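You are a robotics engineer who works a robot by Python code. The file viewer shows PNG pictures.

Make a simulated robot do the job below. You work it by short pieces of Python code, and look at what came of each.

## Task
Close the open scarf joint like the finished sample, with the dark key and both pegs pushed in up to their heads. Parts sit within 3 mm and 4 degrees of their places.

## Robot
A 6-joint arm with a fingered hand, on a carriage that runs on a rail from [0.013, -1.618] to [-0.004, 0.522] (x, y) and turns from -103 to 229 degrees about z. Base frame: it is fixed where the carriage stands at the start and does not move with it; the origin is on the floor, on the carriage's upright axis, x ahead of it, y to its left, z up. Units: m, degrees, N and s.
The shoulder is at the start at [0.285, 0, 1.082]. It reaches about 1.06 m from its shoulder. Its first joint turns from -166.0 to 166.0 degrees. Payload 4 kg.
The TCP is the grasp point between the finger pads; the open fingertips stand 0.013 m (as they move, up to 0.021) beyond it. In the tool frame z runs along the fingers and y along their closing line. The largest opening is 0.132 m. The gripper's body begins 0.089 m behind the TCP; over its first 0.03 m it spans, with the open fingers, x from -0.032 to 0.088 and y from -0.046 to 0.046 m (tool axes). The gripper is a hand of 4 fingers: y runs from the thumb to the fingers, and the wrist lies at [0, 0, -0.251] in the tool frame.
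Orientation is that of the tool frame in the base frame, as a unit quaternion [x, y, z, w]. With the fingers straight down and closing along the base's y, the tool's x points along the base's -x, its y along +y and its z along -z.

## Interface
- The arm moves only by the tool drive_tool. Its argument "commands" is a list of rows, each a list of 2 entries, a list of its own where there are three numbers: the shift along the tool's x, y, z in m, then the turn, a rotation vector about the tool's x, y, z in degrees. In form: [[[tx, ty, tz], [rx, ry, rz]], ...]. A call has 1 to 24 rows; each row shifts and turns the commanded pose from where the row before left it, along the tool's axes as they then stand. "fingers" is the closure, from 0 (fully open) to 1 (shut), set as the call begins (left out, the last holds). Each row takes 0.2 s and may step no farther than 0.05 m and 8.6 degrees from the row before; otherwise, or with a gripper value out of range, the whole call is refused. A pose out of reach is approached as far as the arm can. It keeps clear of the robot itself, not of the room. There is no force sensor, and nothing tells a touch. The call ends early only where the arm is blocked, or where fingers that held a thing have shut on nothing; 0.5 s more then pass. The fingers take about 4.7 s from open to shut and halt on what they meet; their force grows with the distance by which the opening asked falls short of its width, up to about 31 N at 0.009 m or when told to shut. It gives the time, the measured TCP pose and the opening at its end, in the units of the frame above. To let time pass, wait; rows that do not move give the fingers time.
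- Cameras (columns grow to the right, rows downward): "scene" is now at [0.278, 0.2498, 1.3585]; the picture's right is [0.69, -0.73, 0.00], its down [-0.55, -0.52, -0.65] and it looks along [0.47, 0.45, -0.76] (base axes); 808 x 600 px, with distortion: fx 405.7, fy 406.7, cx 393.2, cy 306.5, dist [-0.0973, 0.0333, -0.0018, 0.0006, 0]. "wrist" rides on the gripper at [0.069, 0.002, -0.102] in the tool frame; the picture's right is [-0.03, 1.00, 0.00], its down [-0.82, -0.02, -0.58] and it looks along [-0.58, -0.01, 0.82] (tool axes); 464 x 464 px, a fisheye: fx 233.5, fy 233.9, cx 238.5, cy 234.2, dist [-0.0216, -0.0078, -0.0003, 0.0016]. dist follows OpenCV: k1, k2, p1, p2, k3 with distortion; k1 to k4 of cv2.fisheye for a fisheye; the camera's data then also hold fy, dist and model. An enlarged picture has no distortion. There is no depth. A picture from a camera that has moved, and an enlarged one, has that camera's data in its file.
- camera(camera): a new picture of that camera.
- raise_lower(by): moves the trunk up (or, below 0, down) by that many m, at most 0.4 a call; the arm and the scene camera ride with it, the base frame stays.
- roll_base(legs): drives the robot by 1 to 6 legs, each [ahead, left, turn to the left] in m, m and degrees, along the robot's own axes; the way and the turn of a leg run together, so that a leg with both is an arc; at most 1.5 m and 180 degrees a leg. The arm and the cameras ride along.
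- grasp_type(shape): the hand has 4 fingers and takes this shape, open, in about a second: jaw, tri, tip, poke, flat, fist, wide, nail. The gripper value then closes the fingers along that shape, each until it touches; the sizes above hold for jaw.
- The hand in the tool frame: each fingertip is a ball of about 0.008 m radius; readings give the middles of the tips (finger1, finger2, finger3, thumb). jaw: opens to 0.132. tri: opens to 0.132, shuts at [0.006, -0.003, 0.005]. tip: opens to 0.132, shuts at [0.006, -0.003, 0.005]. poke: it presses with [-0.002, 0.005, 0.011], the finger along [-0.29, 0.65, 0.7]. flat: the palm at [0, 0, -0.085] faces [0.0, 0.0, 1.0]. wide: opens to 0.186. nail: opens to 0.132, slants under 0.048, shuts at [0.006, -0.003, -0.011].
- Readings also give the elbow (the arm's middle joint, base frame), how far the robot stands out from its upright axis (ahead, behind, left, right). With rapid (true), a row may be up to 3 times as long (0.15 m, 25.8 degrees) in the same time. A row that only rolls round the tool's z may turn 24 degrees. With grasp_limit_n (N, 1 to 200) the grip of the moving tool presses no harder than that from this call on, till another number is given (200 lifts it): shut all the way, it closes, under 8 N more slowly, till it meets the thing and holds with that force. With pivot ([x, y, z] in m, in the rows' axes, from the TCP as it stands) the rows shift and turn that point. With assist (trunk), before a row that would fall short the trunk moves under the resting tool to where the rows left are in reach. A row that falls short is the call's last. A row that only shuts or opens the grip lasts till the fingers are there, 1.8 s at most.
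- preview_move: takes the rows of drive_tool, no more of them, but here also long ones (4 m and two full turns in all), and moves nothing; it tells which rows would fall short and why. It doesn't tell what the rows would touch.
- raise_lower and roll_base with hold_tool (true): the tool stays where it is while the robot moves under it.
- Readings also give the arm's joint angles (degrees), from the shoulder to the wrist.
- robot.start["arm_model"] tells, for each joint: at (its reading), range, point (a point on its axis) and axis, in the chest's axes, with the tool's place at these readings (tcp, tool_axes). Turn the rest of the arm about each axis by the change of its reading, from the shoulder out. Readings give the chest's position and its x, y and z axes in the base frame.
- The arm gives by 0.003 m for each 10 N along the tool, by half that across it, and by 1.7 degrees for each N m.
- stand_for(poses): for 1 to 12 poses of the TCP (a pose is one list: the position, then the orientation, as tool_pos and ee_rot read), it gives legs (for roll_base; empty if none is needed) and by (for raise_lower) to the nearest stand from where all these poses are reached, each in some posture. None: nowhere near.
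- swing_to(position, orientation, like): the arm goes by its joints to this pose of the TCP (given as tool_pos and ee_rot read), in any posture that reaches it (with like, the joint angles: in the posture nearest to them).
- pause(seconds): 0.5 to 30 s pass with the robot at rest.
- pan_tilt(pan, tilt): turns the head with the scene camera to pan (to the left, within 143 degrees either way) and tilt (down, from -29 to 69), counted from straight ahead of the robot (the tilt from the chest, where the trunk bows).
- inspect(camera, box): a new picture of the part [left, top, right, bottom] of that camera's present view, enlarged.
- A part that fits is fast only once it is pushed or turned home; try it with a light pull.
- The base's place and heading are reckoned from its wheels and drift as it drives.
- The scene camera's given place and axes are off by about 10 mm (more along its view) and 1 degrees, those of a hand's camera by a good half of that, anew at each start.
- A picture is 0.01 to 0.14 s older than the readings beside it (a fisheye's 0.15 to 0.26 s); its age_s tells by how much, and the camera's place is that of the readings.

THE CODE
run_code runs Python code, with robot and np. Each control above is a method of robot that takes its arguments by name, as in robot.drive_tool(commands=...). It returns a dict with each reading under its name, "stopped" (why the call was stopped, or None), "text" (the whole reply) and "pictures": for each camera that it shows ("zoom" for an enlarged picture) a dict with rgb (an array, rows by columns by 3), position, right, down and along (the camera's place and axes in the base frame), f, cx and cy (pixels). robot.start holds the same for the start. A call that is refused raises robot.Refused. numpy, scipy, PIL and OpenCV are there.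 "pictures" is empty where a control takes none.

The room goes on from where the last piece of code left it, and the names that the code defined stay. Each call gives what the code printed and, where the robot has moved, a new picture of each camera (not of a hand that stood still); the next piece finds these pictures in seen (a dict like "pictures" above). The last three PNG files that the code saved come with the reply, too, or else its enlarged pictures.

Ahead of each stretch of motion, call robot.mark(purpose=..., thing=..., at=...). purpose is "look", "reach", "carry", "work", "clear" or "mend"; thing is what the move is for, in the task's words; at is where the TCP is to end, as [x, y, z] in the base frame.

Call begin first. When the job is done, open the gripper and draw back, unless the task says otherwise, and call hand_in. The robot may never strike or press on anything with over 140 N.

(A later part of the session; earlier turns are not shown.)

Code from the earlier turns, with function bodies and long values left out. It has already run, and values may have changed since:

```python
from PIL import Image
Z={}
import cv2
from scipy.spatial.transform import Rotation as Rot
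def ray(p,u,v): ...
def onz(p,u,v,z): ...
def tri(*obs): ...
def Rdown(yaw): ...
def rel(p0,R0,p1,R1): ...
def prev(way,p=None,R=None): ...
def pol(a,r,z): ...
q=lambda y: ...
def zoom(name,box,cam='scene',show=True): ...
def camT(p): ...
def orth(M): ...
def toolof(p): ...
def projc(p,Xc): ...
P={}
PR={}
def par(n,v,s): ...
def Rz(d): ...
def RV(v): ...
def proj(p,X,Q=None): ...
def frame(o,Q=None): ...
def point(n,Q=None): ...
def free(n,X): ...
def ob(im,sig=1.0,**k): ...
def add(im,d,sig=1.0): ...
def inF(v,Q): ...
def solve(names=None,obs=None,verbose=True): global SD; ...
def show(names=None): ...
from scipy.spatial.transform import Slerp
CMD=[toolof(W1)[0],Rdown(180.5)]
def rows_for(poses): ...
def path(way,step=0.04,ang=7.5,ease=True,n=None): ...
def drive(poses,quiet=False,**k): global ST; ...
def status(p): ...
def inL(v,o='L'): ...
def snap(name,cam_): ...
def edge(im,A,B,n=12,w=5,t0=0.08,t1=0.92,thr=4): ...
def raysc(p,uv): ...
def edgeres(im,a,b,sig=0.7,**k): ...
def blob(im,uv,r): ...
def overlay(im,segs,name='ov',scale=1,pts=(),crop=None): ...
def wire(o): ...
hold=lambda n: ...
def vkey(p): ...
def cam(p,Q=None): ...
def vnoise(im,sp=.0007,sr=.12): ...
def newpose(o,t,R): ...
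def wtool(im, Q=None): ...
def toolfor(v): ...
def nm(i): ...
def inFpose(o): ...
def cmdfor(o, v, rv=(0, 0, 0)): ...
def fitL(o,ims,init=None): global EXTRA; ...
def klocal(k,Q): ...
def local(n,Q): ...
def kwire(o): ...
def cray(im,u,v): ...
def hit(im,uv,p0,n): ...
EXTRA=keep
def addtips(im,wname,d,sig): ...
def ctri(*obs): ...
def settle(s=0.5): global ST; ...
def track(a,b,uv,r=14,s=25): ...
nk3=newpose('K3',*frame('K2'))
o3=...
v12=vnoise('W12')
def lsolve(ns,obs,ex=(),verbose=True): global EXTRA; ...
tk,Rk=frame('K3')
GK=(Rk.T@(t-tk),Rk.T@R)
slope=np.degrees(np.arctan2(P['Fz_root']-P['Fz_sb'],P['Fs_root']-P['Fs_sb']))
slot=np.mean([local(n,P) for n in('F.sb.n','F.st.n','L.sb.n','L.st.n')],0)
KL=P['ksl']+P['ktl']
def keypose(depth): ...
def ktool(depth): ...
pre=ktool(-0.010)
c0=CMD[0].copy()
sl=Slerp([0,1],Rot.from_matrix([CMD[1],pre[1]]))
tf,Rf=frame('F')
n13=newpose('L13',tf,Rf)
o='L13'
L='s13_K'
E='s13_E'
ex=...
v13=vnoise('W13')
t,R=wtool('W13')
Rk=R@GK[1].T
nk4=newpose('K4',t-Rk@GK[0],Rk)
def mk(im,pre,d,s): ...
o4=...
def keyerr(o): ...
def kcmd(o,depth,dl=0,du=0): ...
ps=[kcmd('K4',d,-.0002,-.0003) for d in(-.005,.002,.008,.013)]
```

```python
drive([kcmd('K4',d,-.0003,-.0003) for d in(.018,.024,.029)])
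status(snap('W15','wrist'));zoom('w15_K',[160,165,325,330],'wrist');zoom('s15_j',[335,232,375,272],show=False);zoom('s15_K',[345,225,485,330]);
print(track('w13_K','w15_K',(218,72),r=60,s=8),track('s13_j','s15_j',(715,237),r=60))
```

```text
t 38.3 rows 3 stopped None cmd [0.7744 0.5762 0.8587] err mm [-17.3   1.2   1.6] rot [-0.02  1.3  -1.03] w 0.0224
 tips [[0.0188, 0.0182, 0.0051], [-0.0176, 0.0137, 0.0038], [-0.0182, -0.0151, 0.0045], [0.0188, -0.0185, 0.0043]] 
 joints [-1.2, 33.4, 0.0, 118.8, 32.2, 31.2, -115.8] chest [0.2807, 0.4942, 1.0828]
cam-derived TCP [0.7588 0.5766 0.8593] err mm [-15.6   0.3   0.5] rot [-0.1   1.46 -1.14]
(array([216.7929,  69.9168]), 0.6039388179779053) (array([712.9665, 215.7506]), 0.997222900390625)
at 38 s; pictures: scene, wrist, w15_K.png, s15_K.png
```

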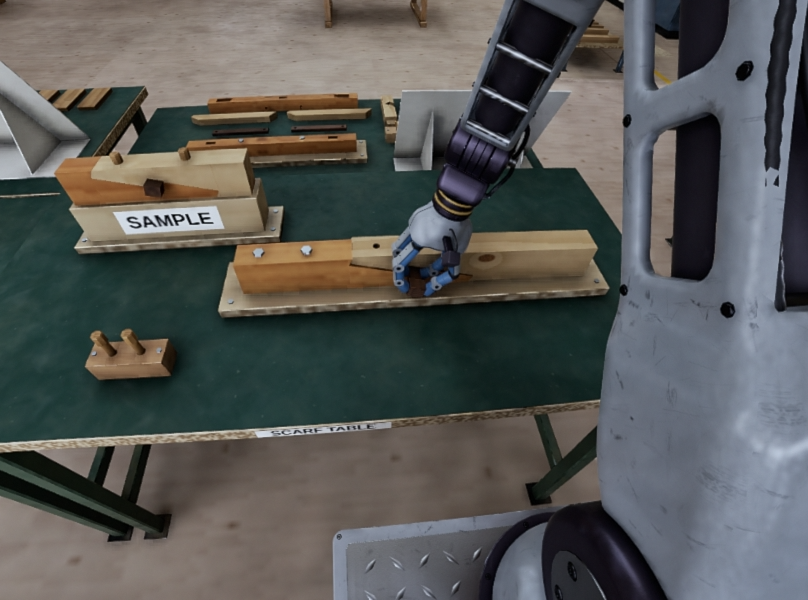

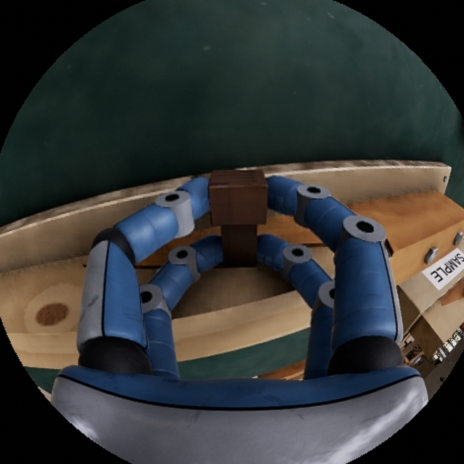

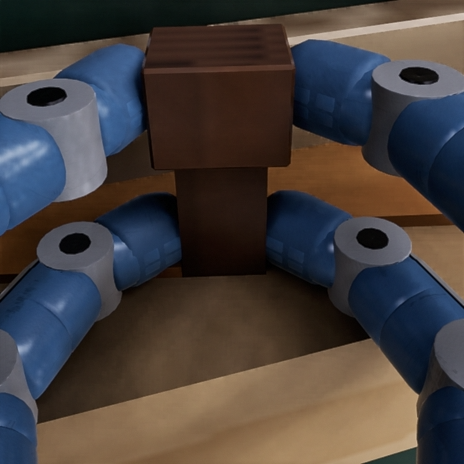

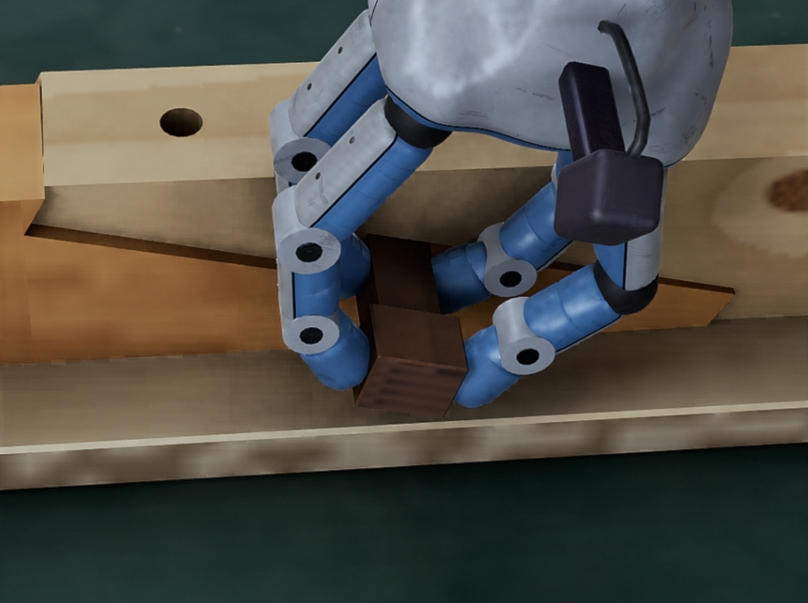

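```python
c0=CMD[0].copy();ax=frame('F')[1][:,0]
robot.mark(purpose='mend',thing='dark key',at=(c0-0.018*ax).tolist())
drive([(c0-d*ax,CMD[1]) for d in(.009,.018)]);settle()
status(snap('W16','wrist'));zoom('w16_K',[160,165,325,330],'wrist');zoom('s16_j',[335,232,375,272]);zoom('s16_K',[345,225,485,330]);zoom('s16_E',[495,195,635,300],show=False)
print(track('s13_j','s16_j',(715,237),r=60,s=30))
def fitflat(o,L,E,init=(0,0),t1=.24,holes=(1,)):
    tf,Rf=frame('F');ns=newpose(o,tf+Rf@[init[0],0,0],Rf@Rz(init[1]))
    for n,s in((o+'z',.0001),(o+'rx',.02),(o+'ry',.1)): PR[n]=(PR[n][0],s)
    for w in(7,3):
        ex=[edgeres(L,o+'.tb.f',o+'.bt.f',t0=.02,t1=t1,n=8,w=w),edgeres(L,o+'.tb.n',o+'.bt.n',t0=.02,t1=t1-.04,n=6,w=w,thr=2),edgeres(E,o+'.tb.f',o+'.bt.f',t0=.8,t1=.98,n=6,w=w),edgeres(E,o+'.tb.n',o+'.bt.n',t0=.8,t1=.98,n=6,w=w,thr=2),edgeres(E,o+'.bt.n',o+'.bt.f',n=4,w=w)]
        lsolve(ns,[(L,o+'.h%d.c'%i,blob(L,proj(Z[L],point(o+'.h%d.c'%i))[0],28),.4) for i in holes],ex,False)
    print('edge rms %.2f'%(np.sqrt(np.mean(np.concatenate([e(P) for e in ex])**2))*.7));return inFpose(o)
fitflat('L16','s16_K','s16_E',(.004,-.7),t1=.17);
```

```text
t 38.9 rows 2 stopped None cmd [0.7564 0.5761 0.8587] err mm [-1.3  0.7  1.5] rot [-0.02  0.21 -0.72] w 0.0223
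 tips [[0.0188, 0.0182, 0.0051], [-0.0176, 0.0137, 0.0038], [-0.0182, -0.0151, 0.0045], [0.0182, -0.0189, 0.004]] 
 joints [-1.2, 32.7, 0.0, 120.2, 33.6, 29.7, -117.9] chest [0.2812, 0.4943, 1.0816]
t 39.4 err mm [-1.3  0.6  1.5]
cam-derived TCP [0.7562 0.5765 0.8593] err mm [-0.2  0.4  0.5] rot [-0.07  0.24 -0.58]
(array([714.7701, 212.614 ]), 0.9965646266937256)
edge rms 0.17
L16 in F mm [ 4.4  -0.11  0.06] rot [-0.01 -0.05 -0.82]
at 39 s; pictures: scene, wrist, w16_K.png, s16_j.png, s16_K.png
```

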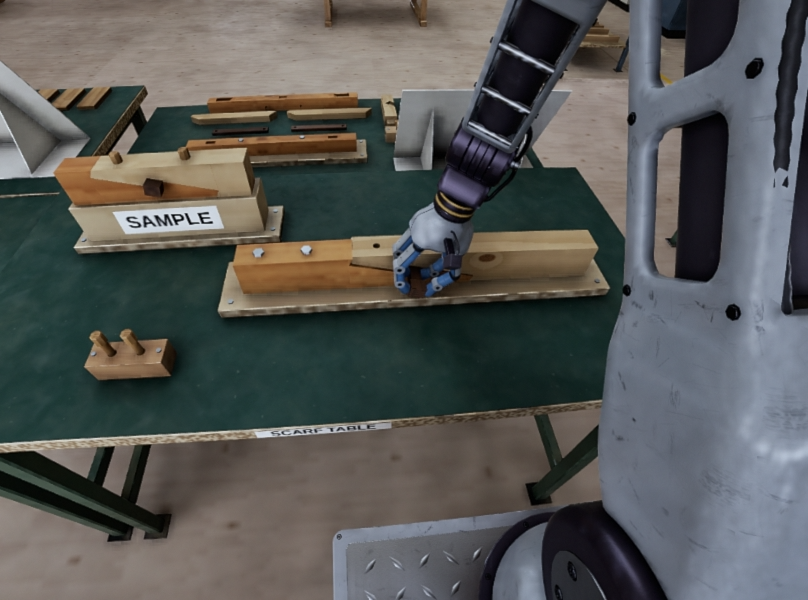

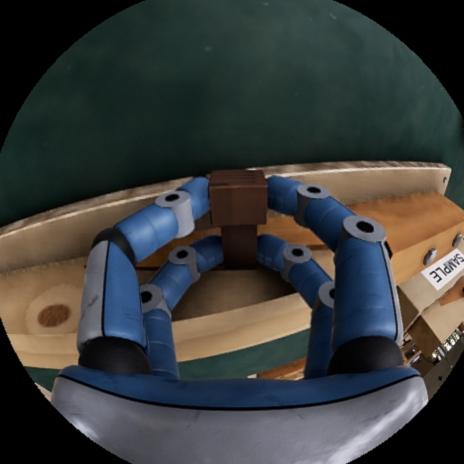

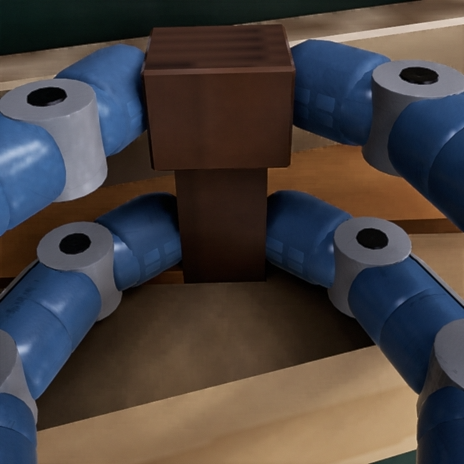

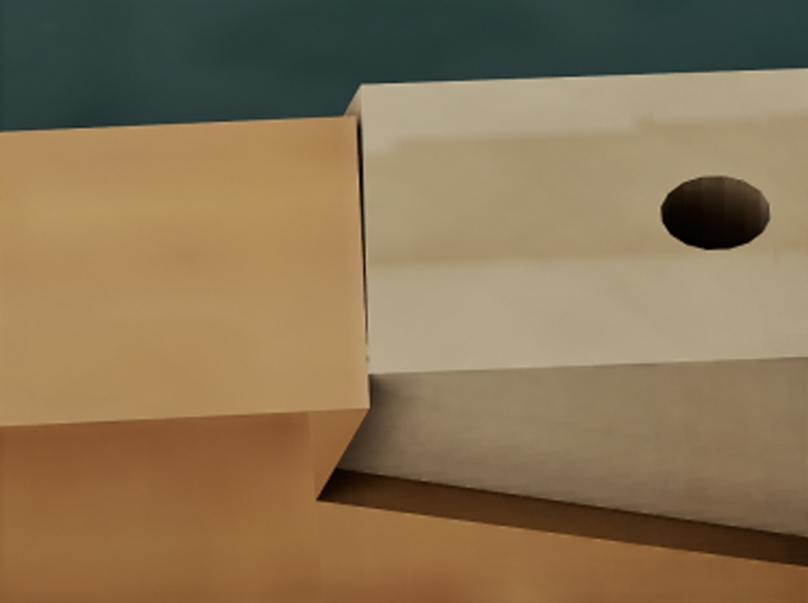

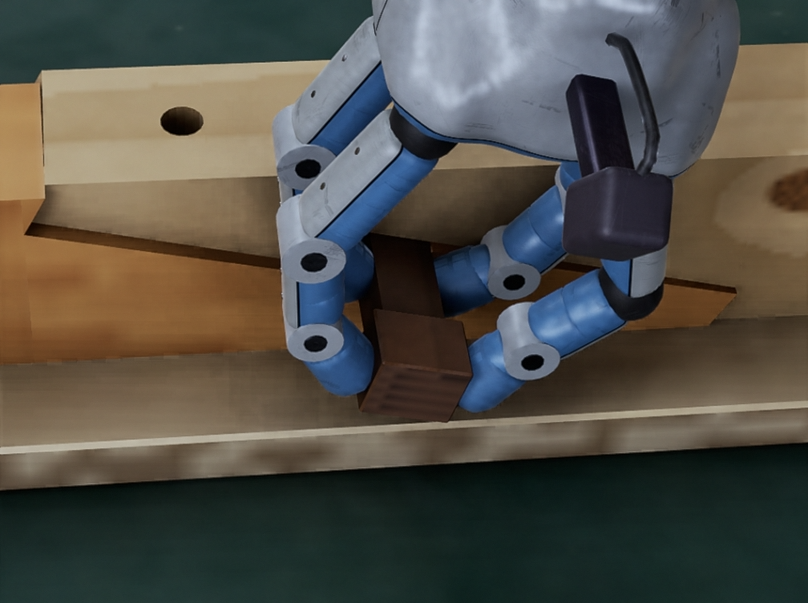

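```python
c0=CMD[0].copy();up=np.array([0,0,1.])
robot.mark(purpose='mend',thing='loose half of the scarf joint',at=(c0-0.0044*ax+.0025*up).tolist())
drive([(c0+.0025*up,CMD[1]),(c0+.0025*up-.001*ax,CMD[1]),(c0+.0025*up-.0044*ax,CMD[1])]);settle()
status(snap('W17','wrist'));zoom('s17_j',[335,232,375,272]);zoom('s17_K',[345,225,485,330]);zoom('s17_E',[495,195,635,300],show=False)
print(track('s13_j','s17_j',(715,237),r=60,s=30))
fitflat('L17','s17_K','s17_E',(.002,-.4),t1=.17);
```

```text
t 40.3 rows 3 stopped None cmd [0.752  0.5761 0.8612] err mm [ 1.   0.3 -0.2] rot [-0.02  0.28 -0.37] w 0.0223
 tips [[0.019, 0.018, 0.0044], [-0.0176, 0.0137, 0.0038], [-0.0176, -0.0148, 0.0052], [0.0192, -0.0189, 0.004]] 
 joints [-1.2, 32.3, 0.0, 120.8, 33.6, 29.6, -118.2] chest [0.2812, 0.4943, 1.0816]
t 40.8 err mm [ 0.9  0.3 -0.2]
cam-derived TCP [0.7518 0.576  0.8604] err mm [-0.2 -0.  -0.8] rot [-0.1   0.35 -0.43]
(array([714.5166, 231.8467]), 0.9969832301139832)
edge rms 0.15
L17 in F mm [1.65 0.18 0.05] rot [-0.01 -0.05 -0.2 ]
at 41 s; pictures: scene, wrist, s17_j.png, s17_K.png
```

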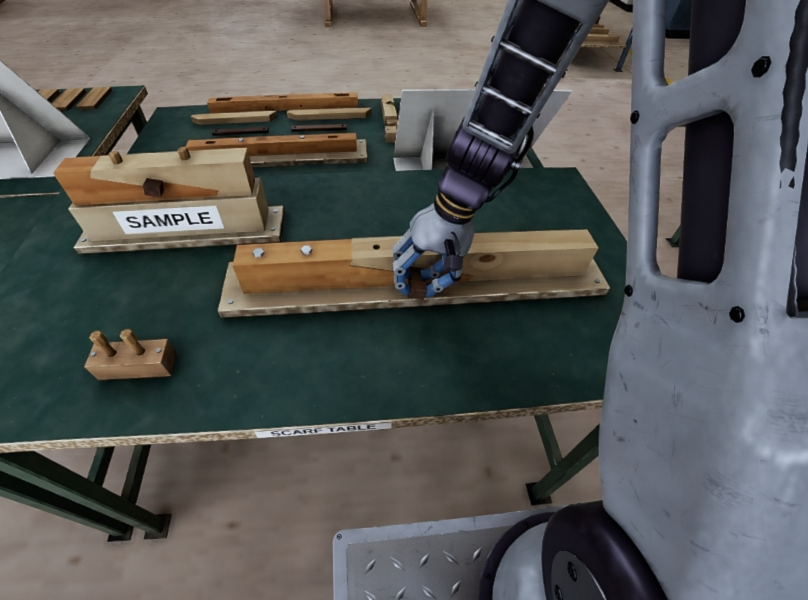

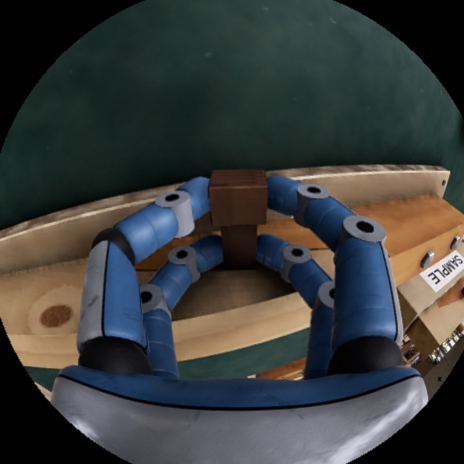

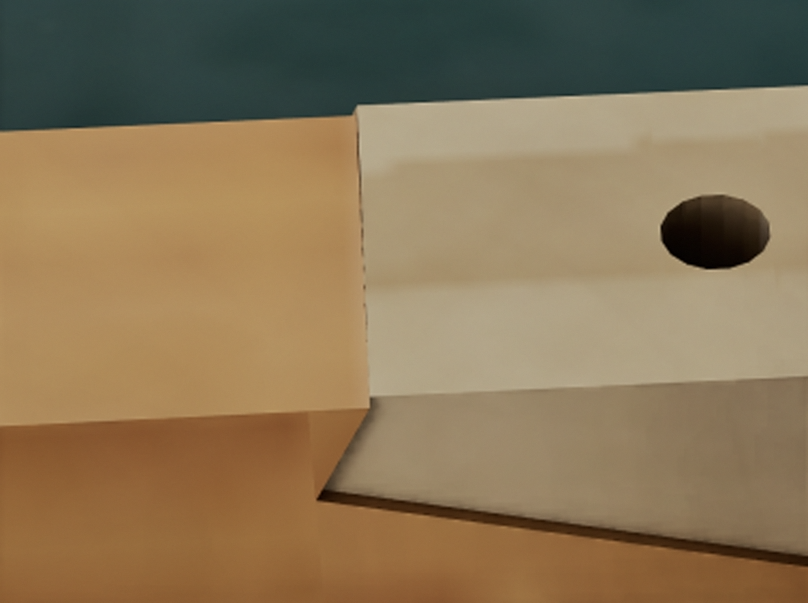

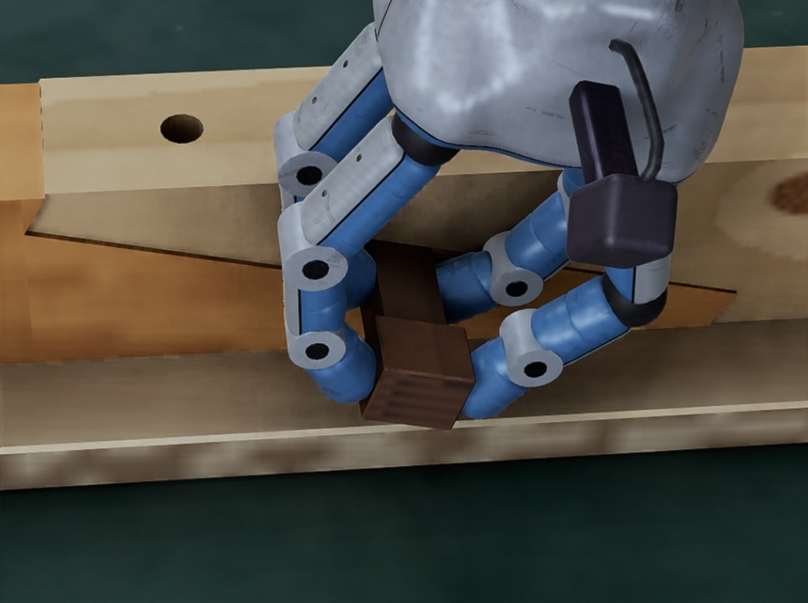

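```python
c0=CMD[0].copy()
robot.mark(purpose='mend',thing='loose half of the scarf joint',at=(c0-0.0017*ax-.0025*up).tolist())
drive([(c0-.0017*ax,CMD[1]),(c0-.0017*ax-.0005*up,CMD[1]),(c0-.0017*ax-.0025*up,CMD[1])]);settle()
status(snap('W18','wrist'));zoom('s18_j',[335,232,375,272]);zoom('s18_K',[345,225,485,330]);zoom('s18_E',[495,195,635,300],show=False)
print(track('s13_j','s18_j',(715,237),r=60,s=30))
fitflat('L18','s18_K','s18_E',(0,0),t1=.17);
```

```text
t 41.8 rows 3 stopped None cmd [0.7503 0.5761 0.8587] err mm [-1.9  0.9 -0. ] rot [-0.02  0.03 -0.29] w 0.0223
 tips [[0.019, 0.018, 0.0044], [-0.0176, 0.0137, 0.0038], [-0.0183, -0.0152, 0.0042], [0.0192, -0.0189, 0.004]] 
 joints [-1.2, 32.2, 0.0, 121.2, 34.2, 29.2, -119.1] chest [0.2811, 0.4943, 1.0817]
t 42.3 err mm [-1.9  0.8 -0. ]
cam-derived TCP [0.7499 0.5764 0.8595] err mm [-0.4  0.4  0.8] rot [-0.08  0.11 -0.38]
(array([715.0781, 239.544 ]), 0.9970123767852783)
edge rms 0.18
L18 in F mm [0.58 0.2  0.06] rot [-0.01 -0.05 -0.01]
at 42 s; pictures: scene, wrist, s18_j.png, s18_K.png
```

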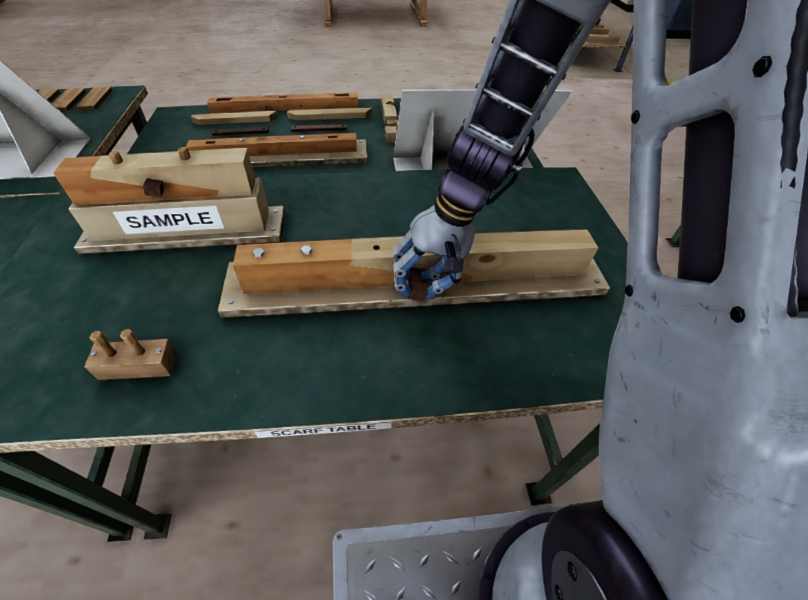

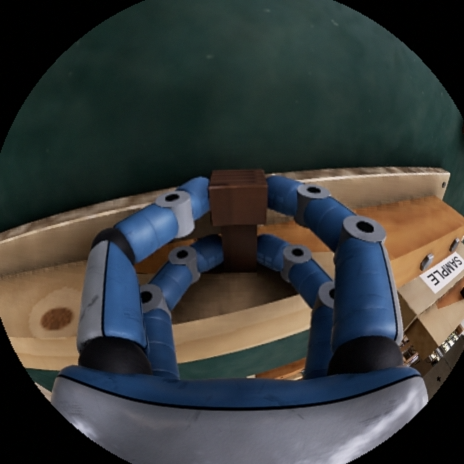

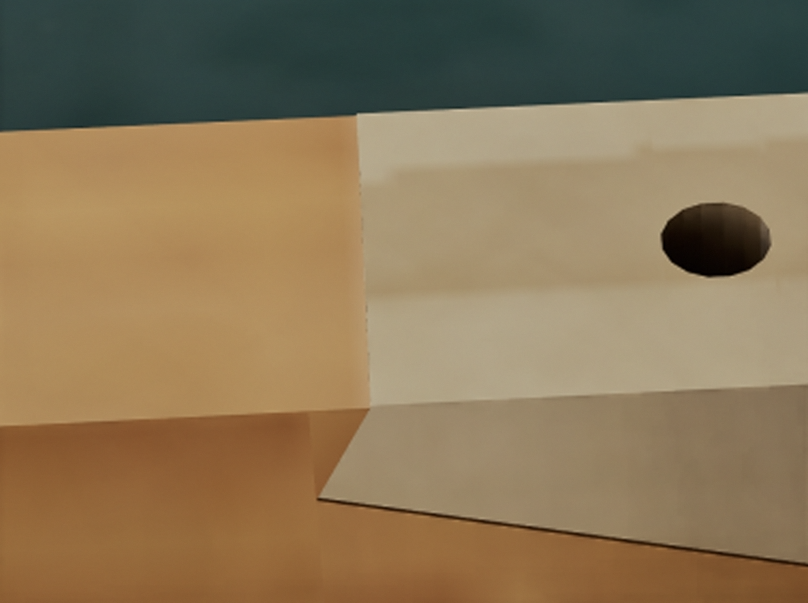

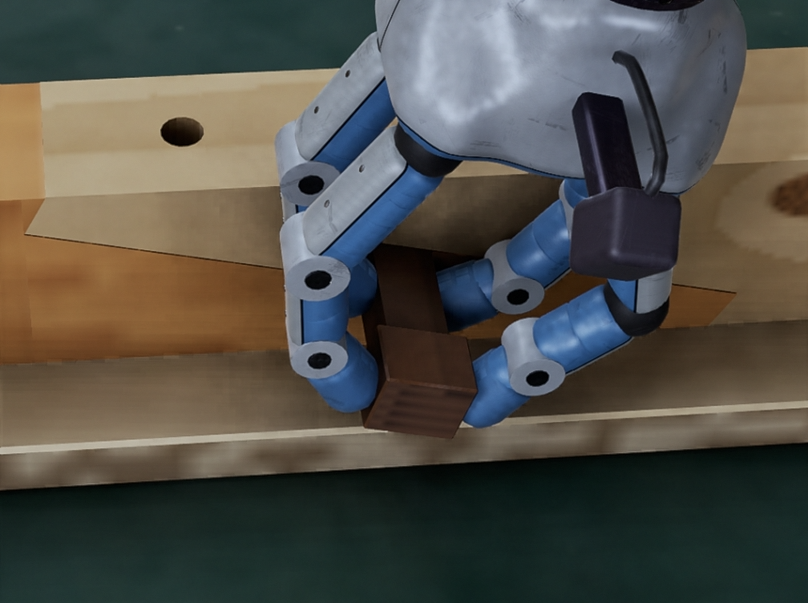

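```python
c0=CMD[0].copy();Rk_cmd=CMD[1].copy();cK=c0.copy()
robot.mark(purpose='reach',thing='dark key',at=(c0-0.06*ax).tolist())
drive(hold(1),fingers=0.70,quiet=True)
drive(path([(c0-0.06*ax,CMD[1])],step=.03),quiet=True)
drive(hold(1),fingers=1.0)
status(snap('W19','wrist'));zoom('w19_K',[160,165,325,330],'wrist');zoom('s19_j',[335,232,375,272],show=False);zoom('s19_K',[345,235,485,340])
print(track('s13_j','s19_j',(715,237),r=60,s=30))
```

```text
t 43.8 rows 1 stopped None cmd [0.7503 0.5761 0.8587] err mm [-1.8  1.1 -0.4] rot [-0.02  0.02 -0.17] w 0.0396
t 44.9 rows 3 stopped None cmd [0.6903 0.5757 0.8587] err mm [-2.5  2.1  0.3] rot [-0.02  0.02 -0.17] w 0.0404
t 47.0 rows 1 stopped None cmd [0.6903 0.5757 0.8587] err mm [-2.4  2.   0.2] rot [-0.02  0.02 -0.17] w 0.0001
 tips [[0.0185, 0.0046, 0.0049], [-0.0181, 0.0051, 0.006], [-0.0178, -0.0055, 0.0055], [0.0188, -0.0073, 0.005]] 
 joints [-1.6, 27.7, 0.0, 131.7, 41.6, 24.5, -127.0] chest [0.2812, 0.4943, 1.0817]
cam-derived TCP [0.6876 0.5775 0.8595] err mm [-2.7  1.8  0.7] rot [-0.17  0.21 -0.2 ]
(array([715.1138, 239.5165]), 0.9972454309463501)
at 47 s; pictures: scene, wrist, w19_K.png, s19_K.png
```

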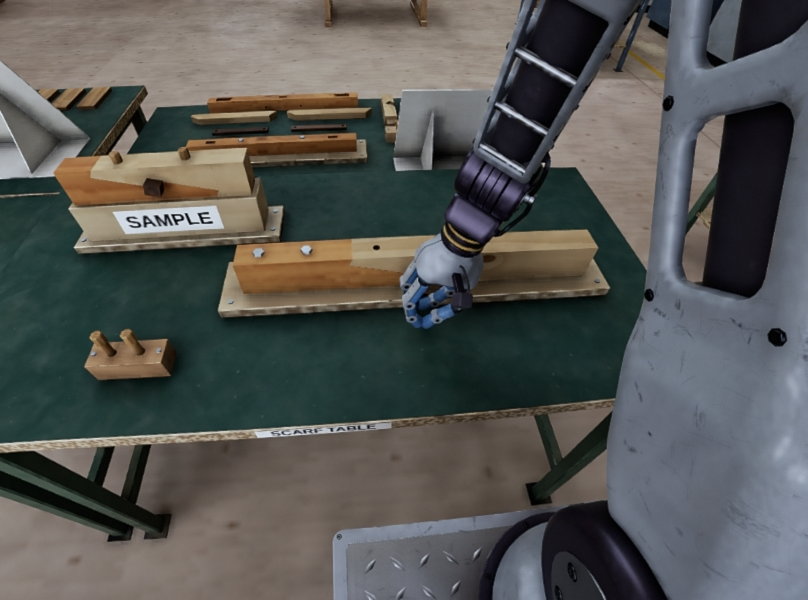

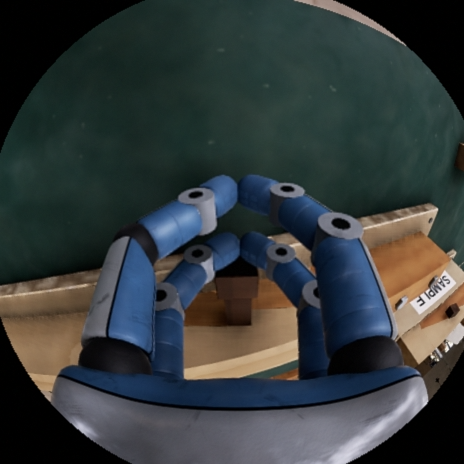

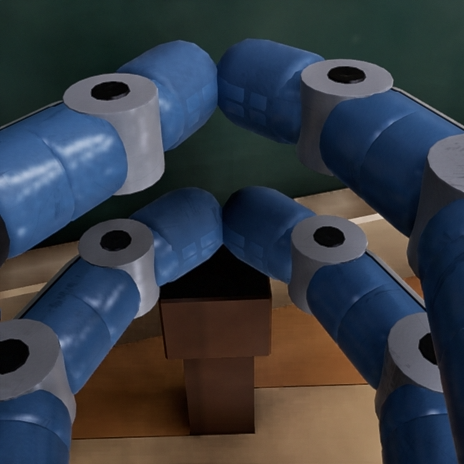

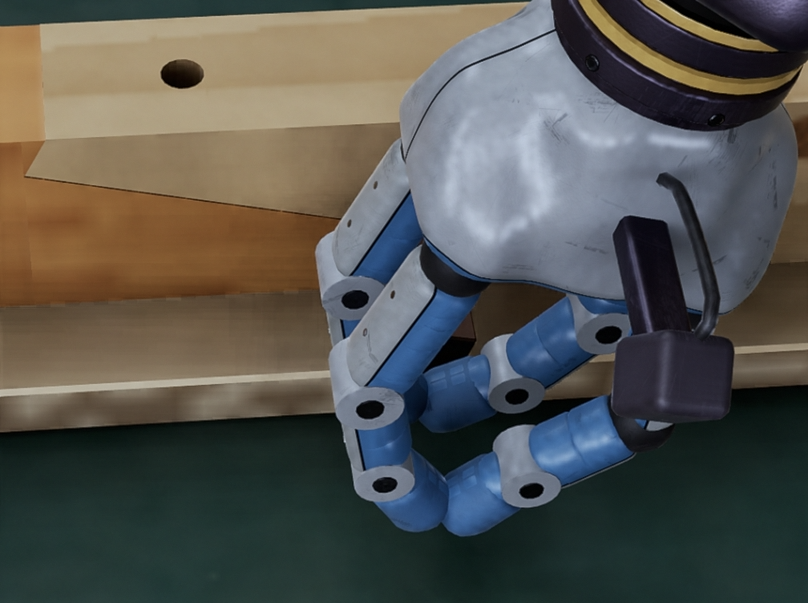

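```python
c0=CMD[0].copy()+[0,-.001,0]
robot.mark(purpose='work',thing='dark key',at=(c0+0.046*ax).tolist())
ps=[(c0+d*ax,Rk_cmd) for d in(.007,.014,.022,.030,.037)];print(ps[-1][0])
drive(ps)
status(snap('W20','wrist'));zoom('w20_K',[185,215,295,325],'wrist');zoom('s20_j',[335,232,375,272],show=False);zoom('s20_K',[345,225,485,330])
print(track('s13_j','s20_j',(715,237),r=60,s=30))
```

```text
[0.7273 0.5749 0.8587]
t 48.5 rows 5 stopped None cmd [0.7273 0.5749 0.8587] err mm [-1.3  1.4  0.7] rot [-0.02  0.26 -0.25] w 0.0001
 tips [[0.0185, 0.0046, 0.0049], [-0.0176, 0.0066, 0.0049], [-0.0182, -0.0059, 0.0046], [0.019, -0.0078, 0.0029]] 
 joints [-1.1, 30.5, 0.0, 125.2, 36.6, 27.5, -121.9] chest [0.2812, 0.4943, 1.0817]
cam-derived TCP [0.7268 0.5752 0.858 ] err mm [-0.5  0.2 -0.8] rot [ 0.02  0.26 -0.17]
(array([715.0255, 239.4851]), 0.9971476793289185)
at 48 s; pictures: scene, wrist, w20_K.png, s20_K.png
```

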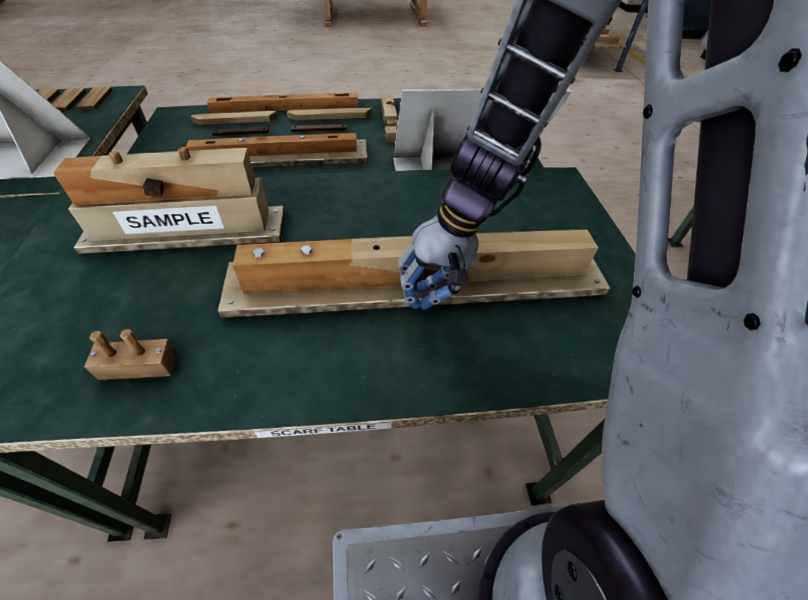

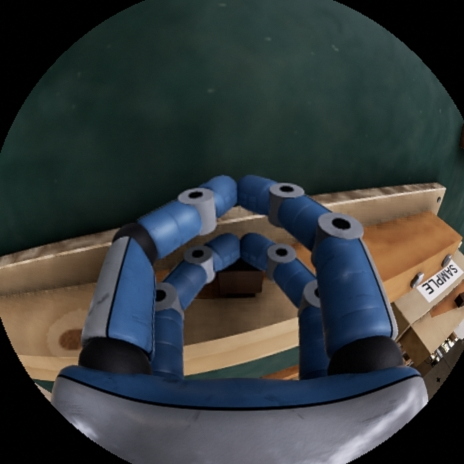

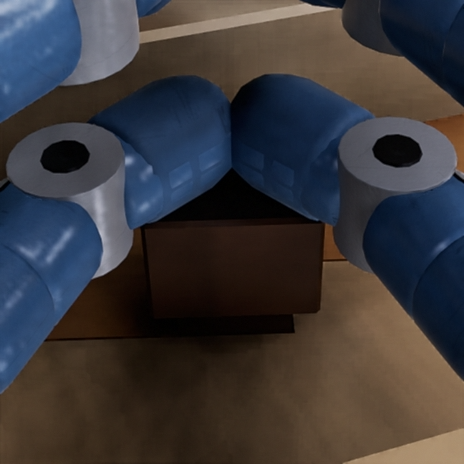

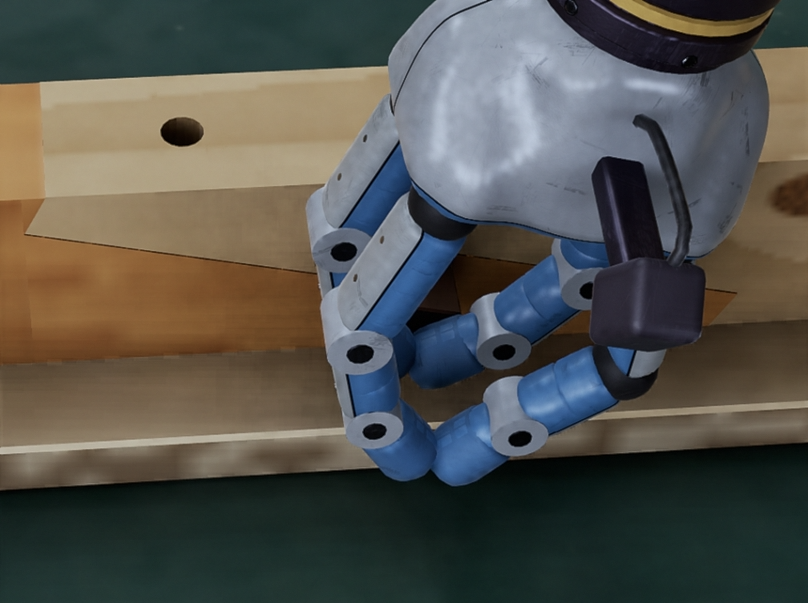

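```python
def keygap(im,uv_head,uv_slot):
    t0,R0=keypose(KL)
    a=R0.T@(hit(im,uv_head,t0+R0@[0,0,P['khh']/2],R0[:,2])-t0);b=R0.T@(hit(im,uv_slot,t0+R0@[0,0,0.008],R0[:,2])-t0)
    print('head front',a*1e3,'slot edge',b*1e3,'gap mm',(b[0]-a[0])*1e3)
keygap('w20_K',(236,316),(236,335.5))
```

```text
head front [-6.5826 -0.6191 10.7711] slot edge [ 1.8889 -0.6413  8.    ] gap mm 8.47146930315874
at 48 s; pictures: none, as the robot has not moved
```

```python
c0=CMD[0].copy()
drive([(c0+d*ax,Rk_cmd) for d in(.004,.0075,.0098)]);settle()
status(snap('W21','wrist'));zoom('w21_K',[185,215,295,325],'wrist');zoom('s21_j',[335,232,375,272],show=False);zoom('s21_K',[390,255,450,300])
print(track('s13_j','s21_j',(715,237),r=60,s=30))
def gam(n,g=.5,s=2): Image.fromarray(cv2.resize((255*(Z[n]['rgb']/255.)**g).astype(np.uint8),None,fx=s,fy=s,interpolation=cv2.INTER_CUBIC)).save(n+'.png')
gam('w21_K');gam('s21_K',s=1)
```

```text
t 49.3 rows 3 stopped None cmd [0.7371 0.575  0.8587] err mm [-3.7  0.9  1.3] rot [-0.14  0.47 -0.11] w 0.0013
 tips [[0.0185, 0.0046, 0.0049], [-0.0177, 0.0069, 0.0041], [-0.0182, -0.0059, 0.0046], [0.019, -0.0078, 0.0029]] 
 joints [-1.2, 31.1, 0.0, 123.7, 35.5, 28.4, -120.7] chest [0.2808, 0.4944, 1.0818]
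t 49.8 err mm [-3.7  1.   1.1]
cam-derived TCP [0.734  0.5758 0.8589] err mm [-3.2  0.8  0.1] rot [-0.07  0.4  -0.17]
(array([715.6266, 239.534 ]), 0.9963703155517578)
at 50 s; pictures: scene, wrist, w21_K.png, s21_K.png
```

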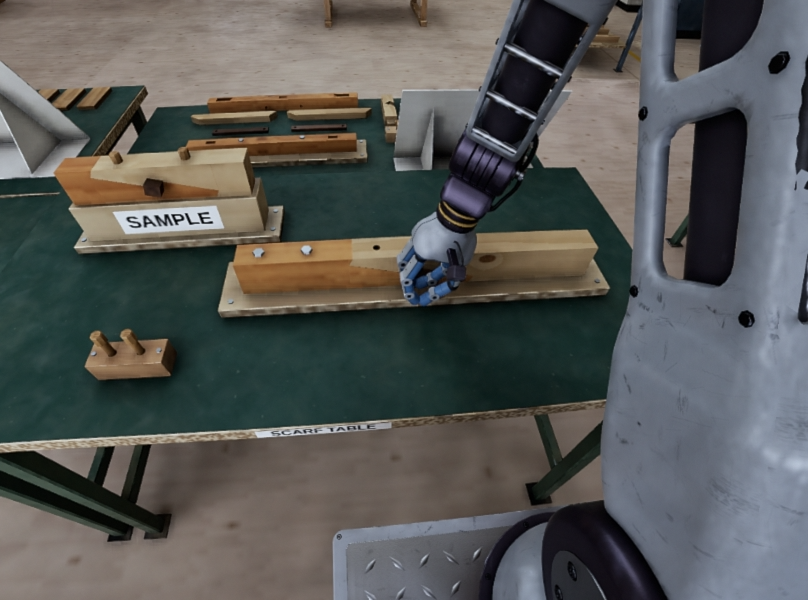

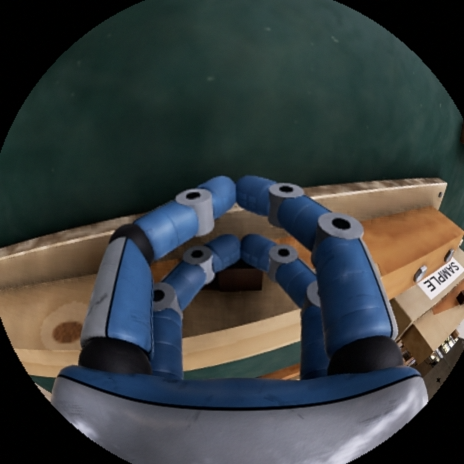

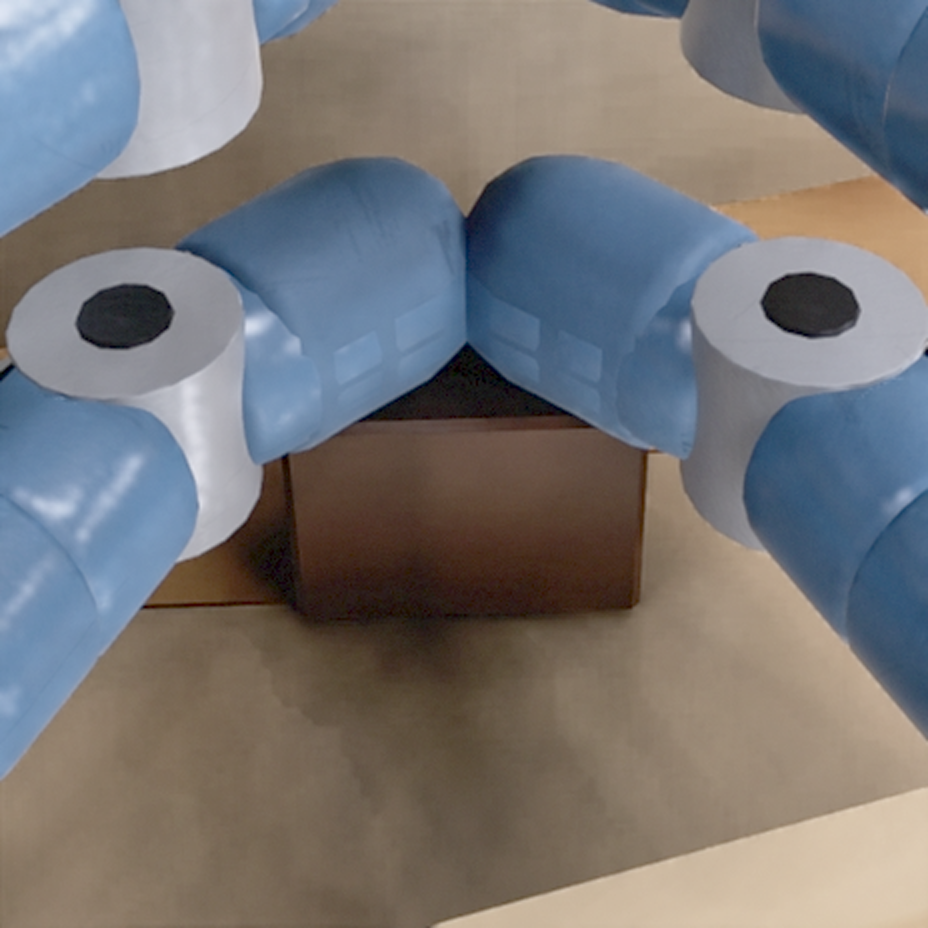

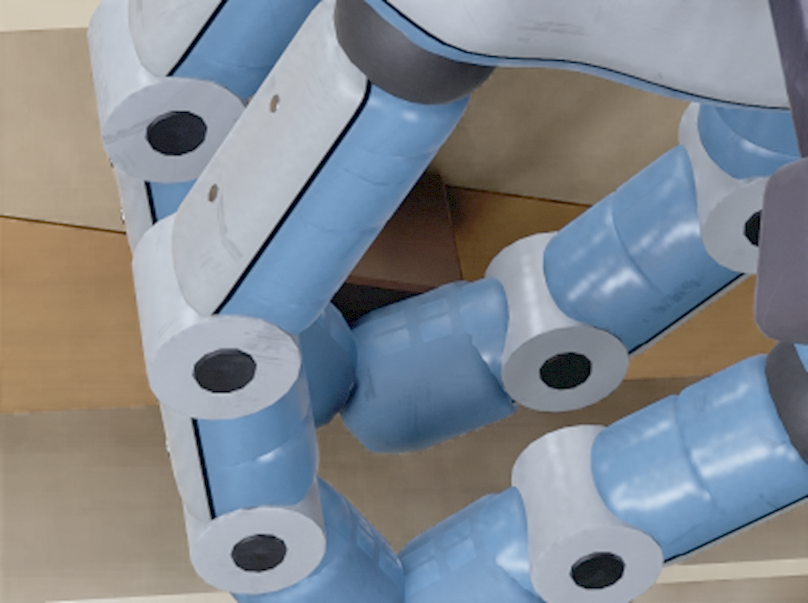

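```python
keygap('w21_K',(160,309.5),(140,301.5))
keygap('s21_K',(440,174),(450,186))
t0,R0=keypose(KL);newpose('KH',t0,R0)
overlay('w21_K',kwire('KH')[:8]+[('F.st.n','F.tip.n'),('F.sb.n','F.root.n')],scale=2);overlay('s21_K',kwire('KH')[:8]+[('F.st.n','F.tip.n'),('F.sb.n','F.root.n')],name='ov2')
```

```text
head front [ -0.8882 -12.118   10.7711] slot edge [  0.2581 -15.5964   8.    ] gap mm 1.1462469772753832
head front [ -0.6381 -13.2872  10.7711] slot edge [  0.3691 -15.8069   8.    ] gap mm 1.0072766066680992
at 50 s; pictures: ov.png, ov2.png
```

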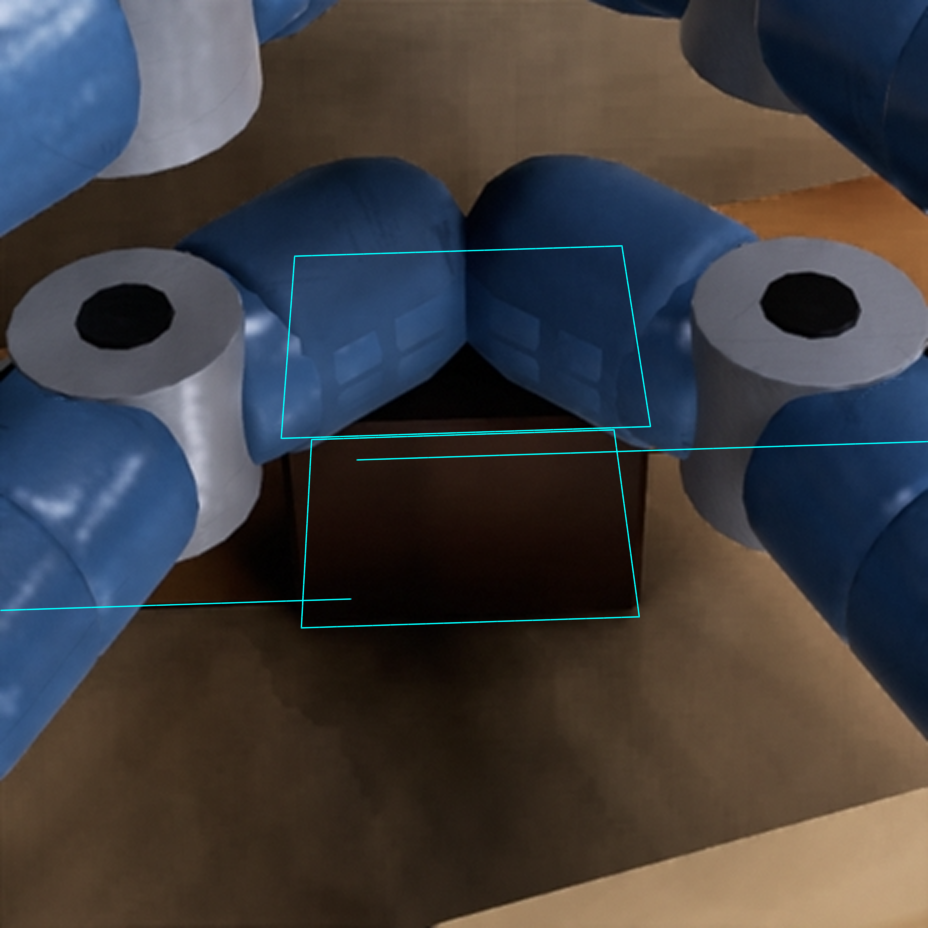

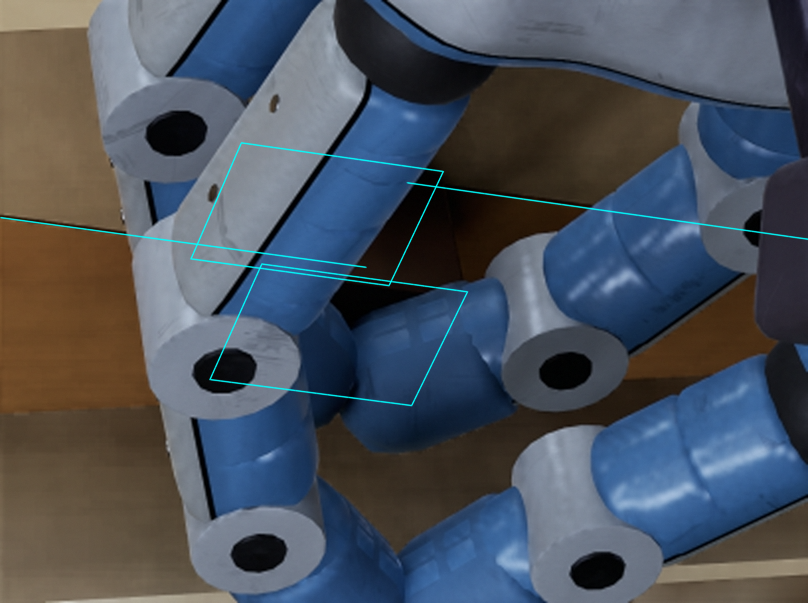

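```python
c0=CMD[0].copy()
drive([(c0+.002*ax,Rk_cmd)]);settle()
status(snap('W22','wrist'));zoom('w22_K',[185,215,295,325],'wrist',show=False);zoom('s22_j',[335,232,375,272],show=False);zoom('s22_K',[390,255,450,300],show=False)
print(track('s13_j','s22_j',(715,237),r=60,s=30))
print('key corner',track('w21_K','w22_K',(316,298),r=14,s=8),'seam',track('w21_K','w22_K',(95,306),r=12,s=8),'scene key',track('s21_K','s22_K',(385,285),r=16,s=8))
gam('w22_K');gam('s22_K',s=1)
```

```text
t 50.4 rows 1 stopped None cmd [0.7391 0.575  0.8587] err mm [-5.3  1.1  1. ] rot [ 0.09  0.34 -0.01] w 0.0015
 tips [[0.0185, 0.0046, 0.0049], [-0.0175, 0.0061, 0.0036], [-0.0182, -0.0067, 0.004], [0.019, -0.0078, 0.0029]] 
 joints [-1.2, 31.2, 0.0, 123.7, 35.6, 28.4, -121.0] chest [0.2808, 0.4943, 1.0818]
t 50.9 err mm [-5.3  1.   1. ]
cam-derived TCP [0.7349 0.5753 0.8597] err mm [-4.2  0.3  0.9] rot [ 0.08  0.21 -0.03]
(array([715.1308, 239.7638]), 0.9980384707450867)
key corner (array([314.9898, 297.4693]), 0.9919587969779968) seam (array([ 90.2348, 305.0795]), 0.9728819727897644) scene key (array([382.6496, 284.8014]), 0.988929271697998)
at 51 s; pictures: scene, wrist, w22_K.png, s22_K.png
```

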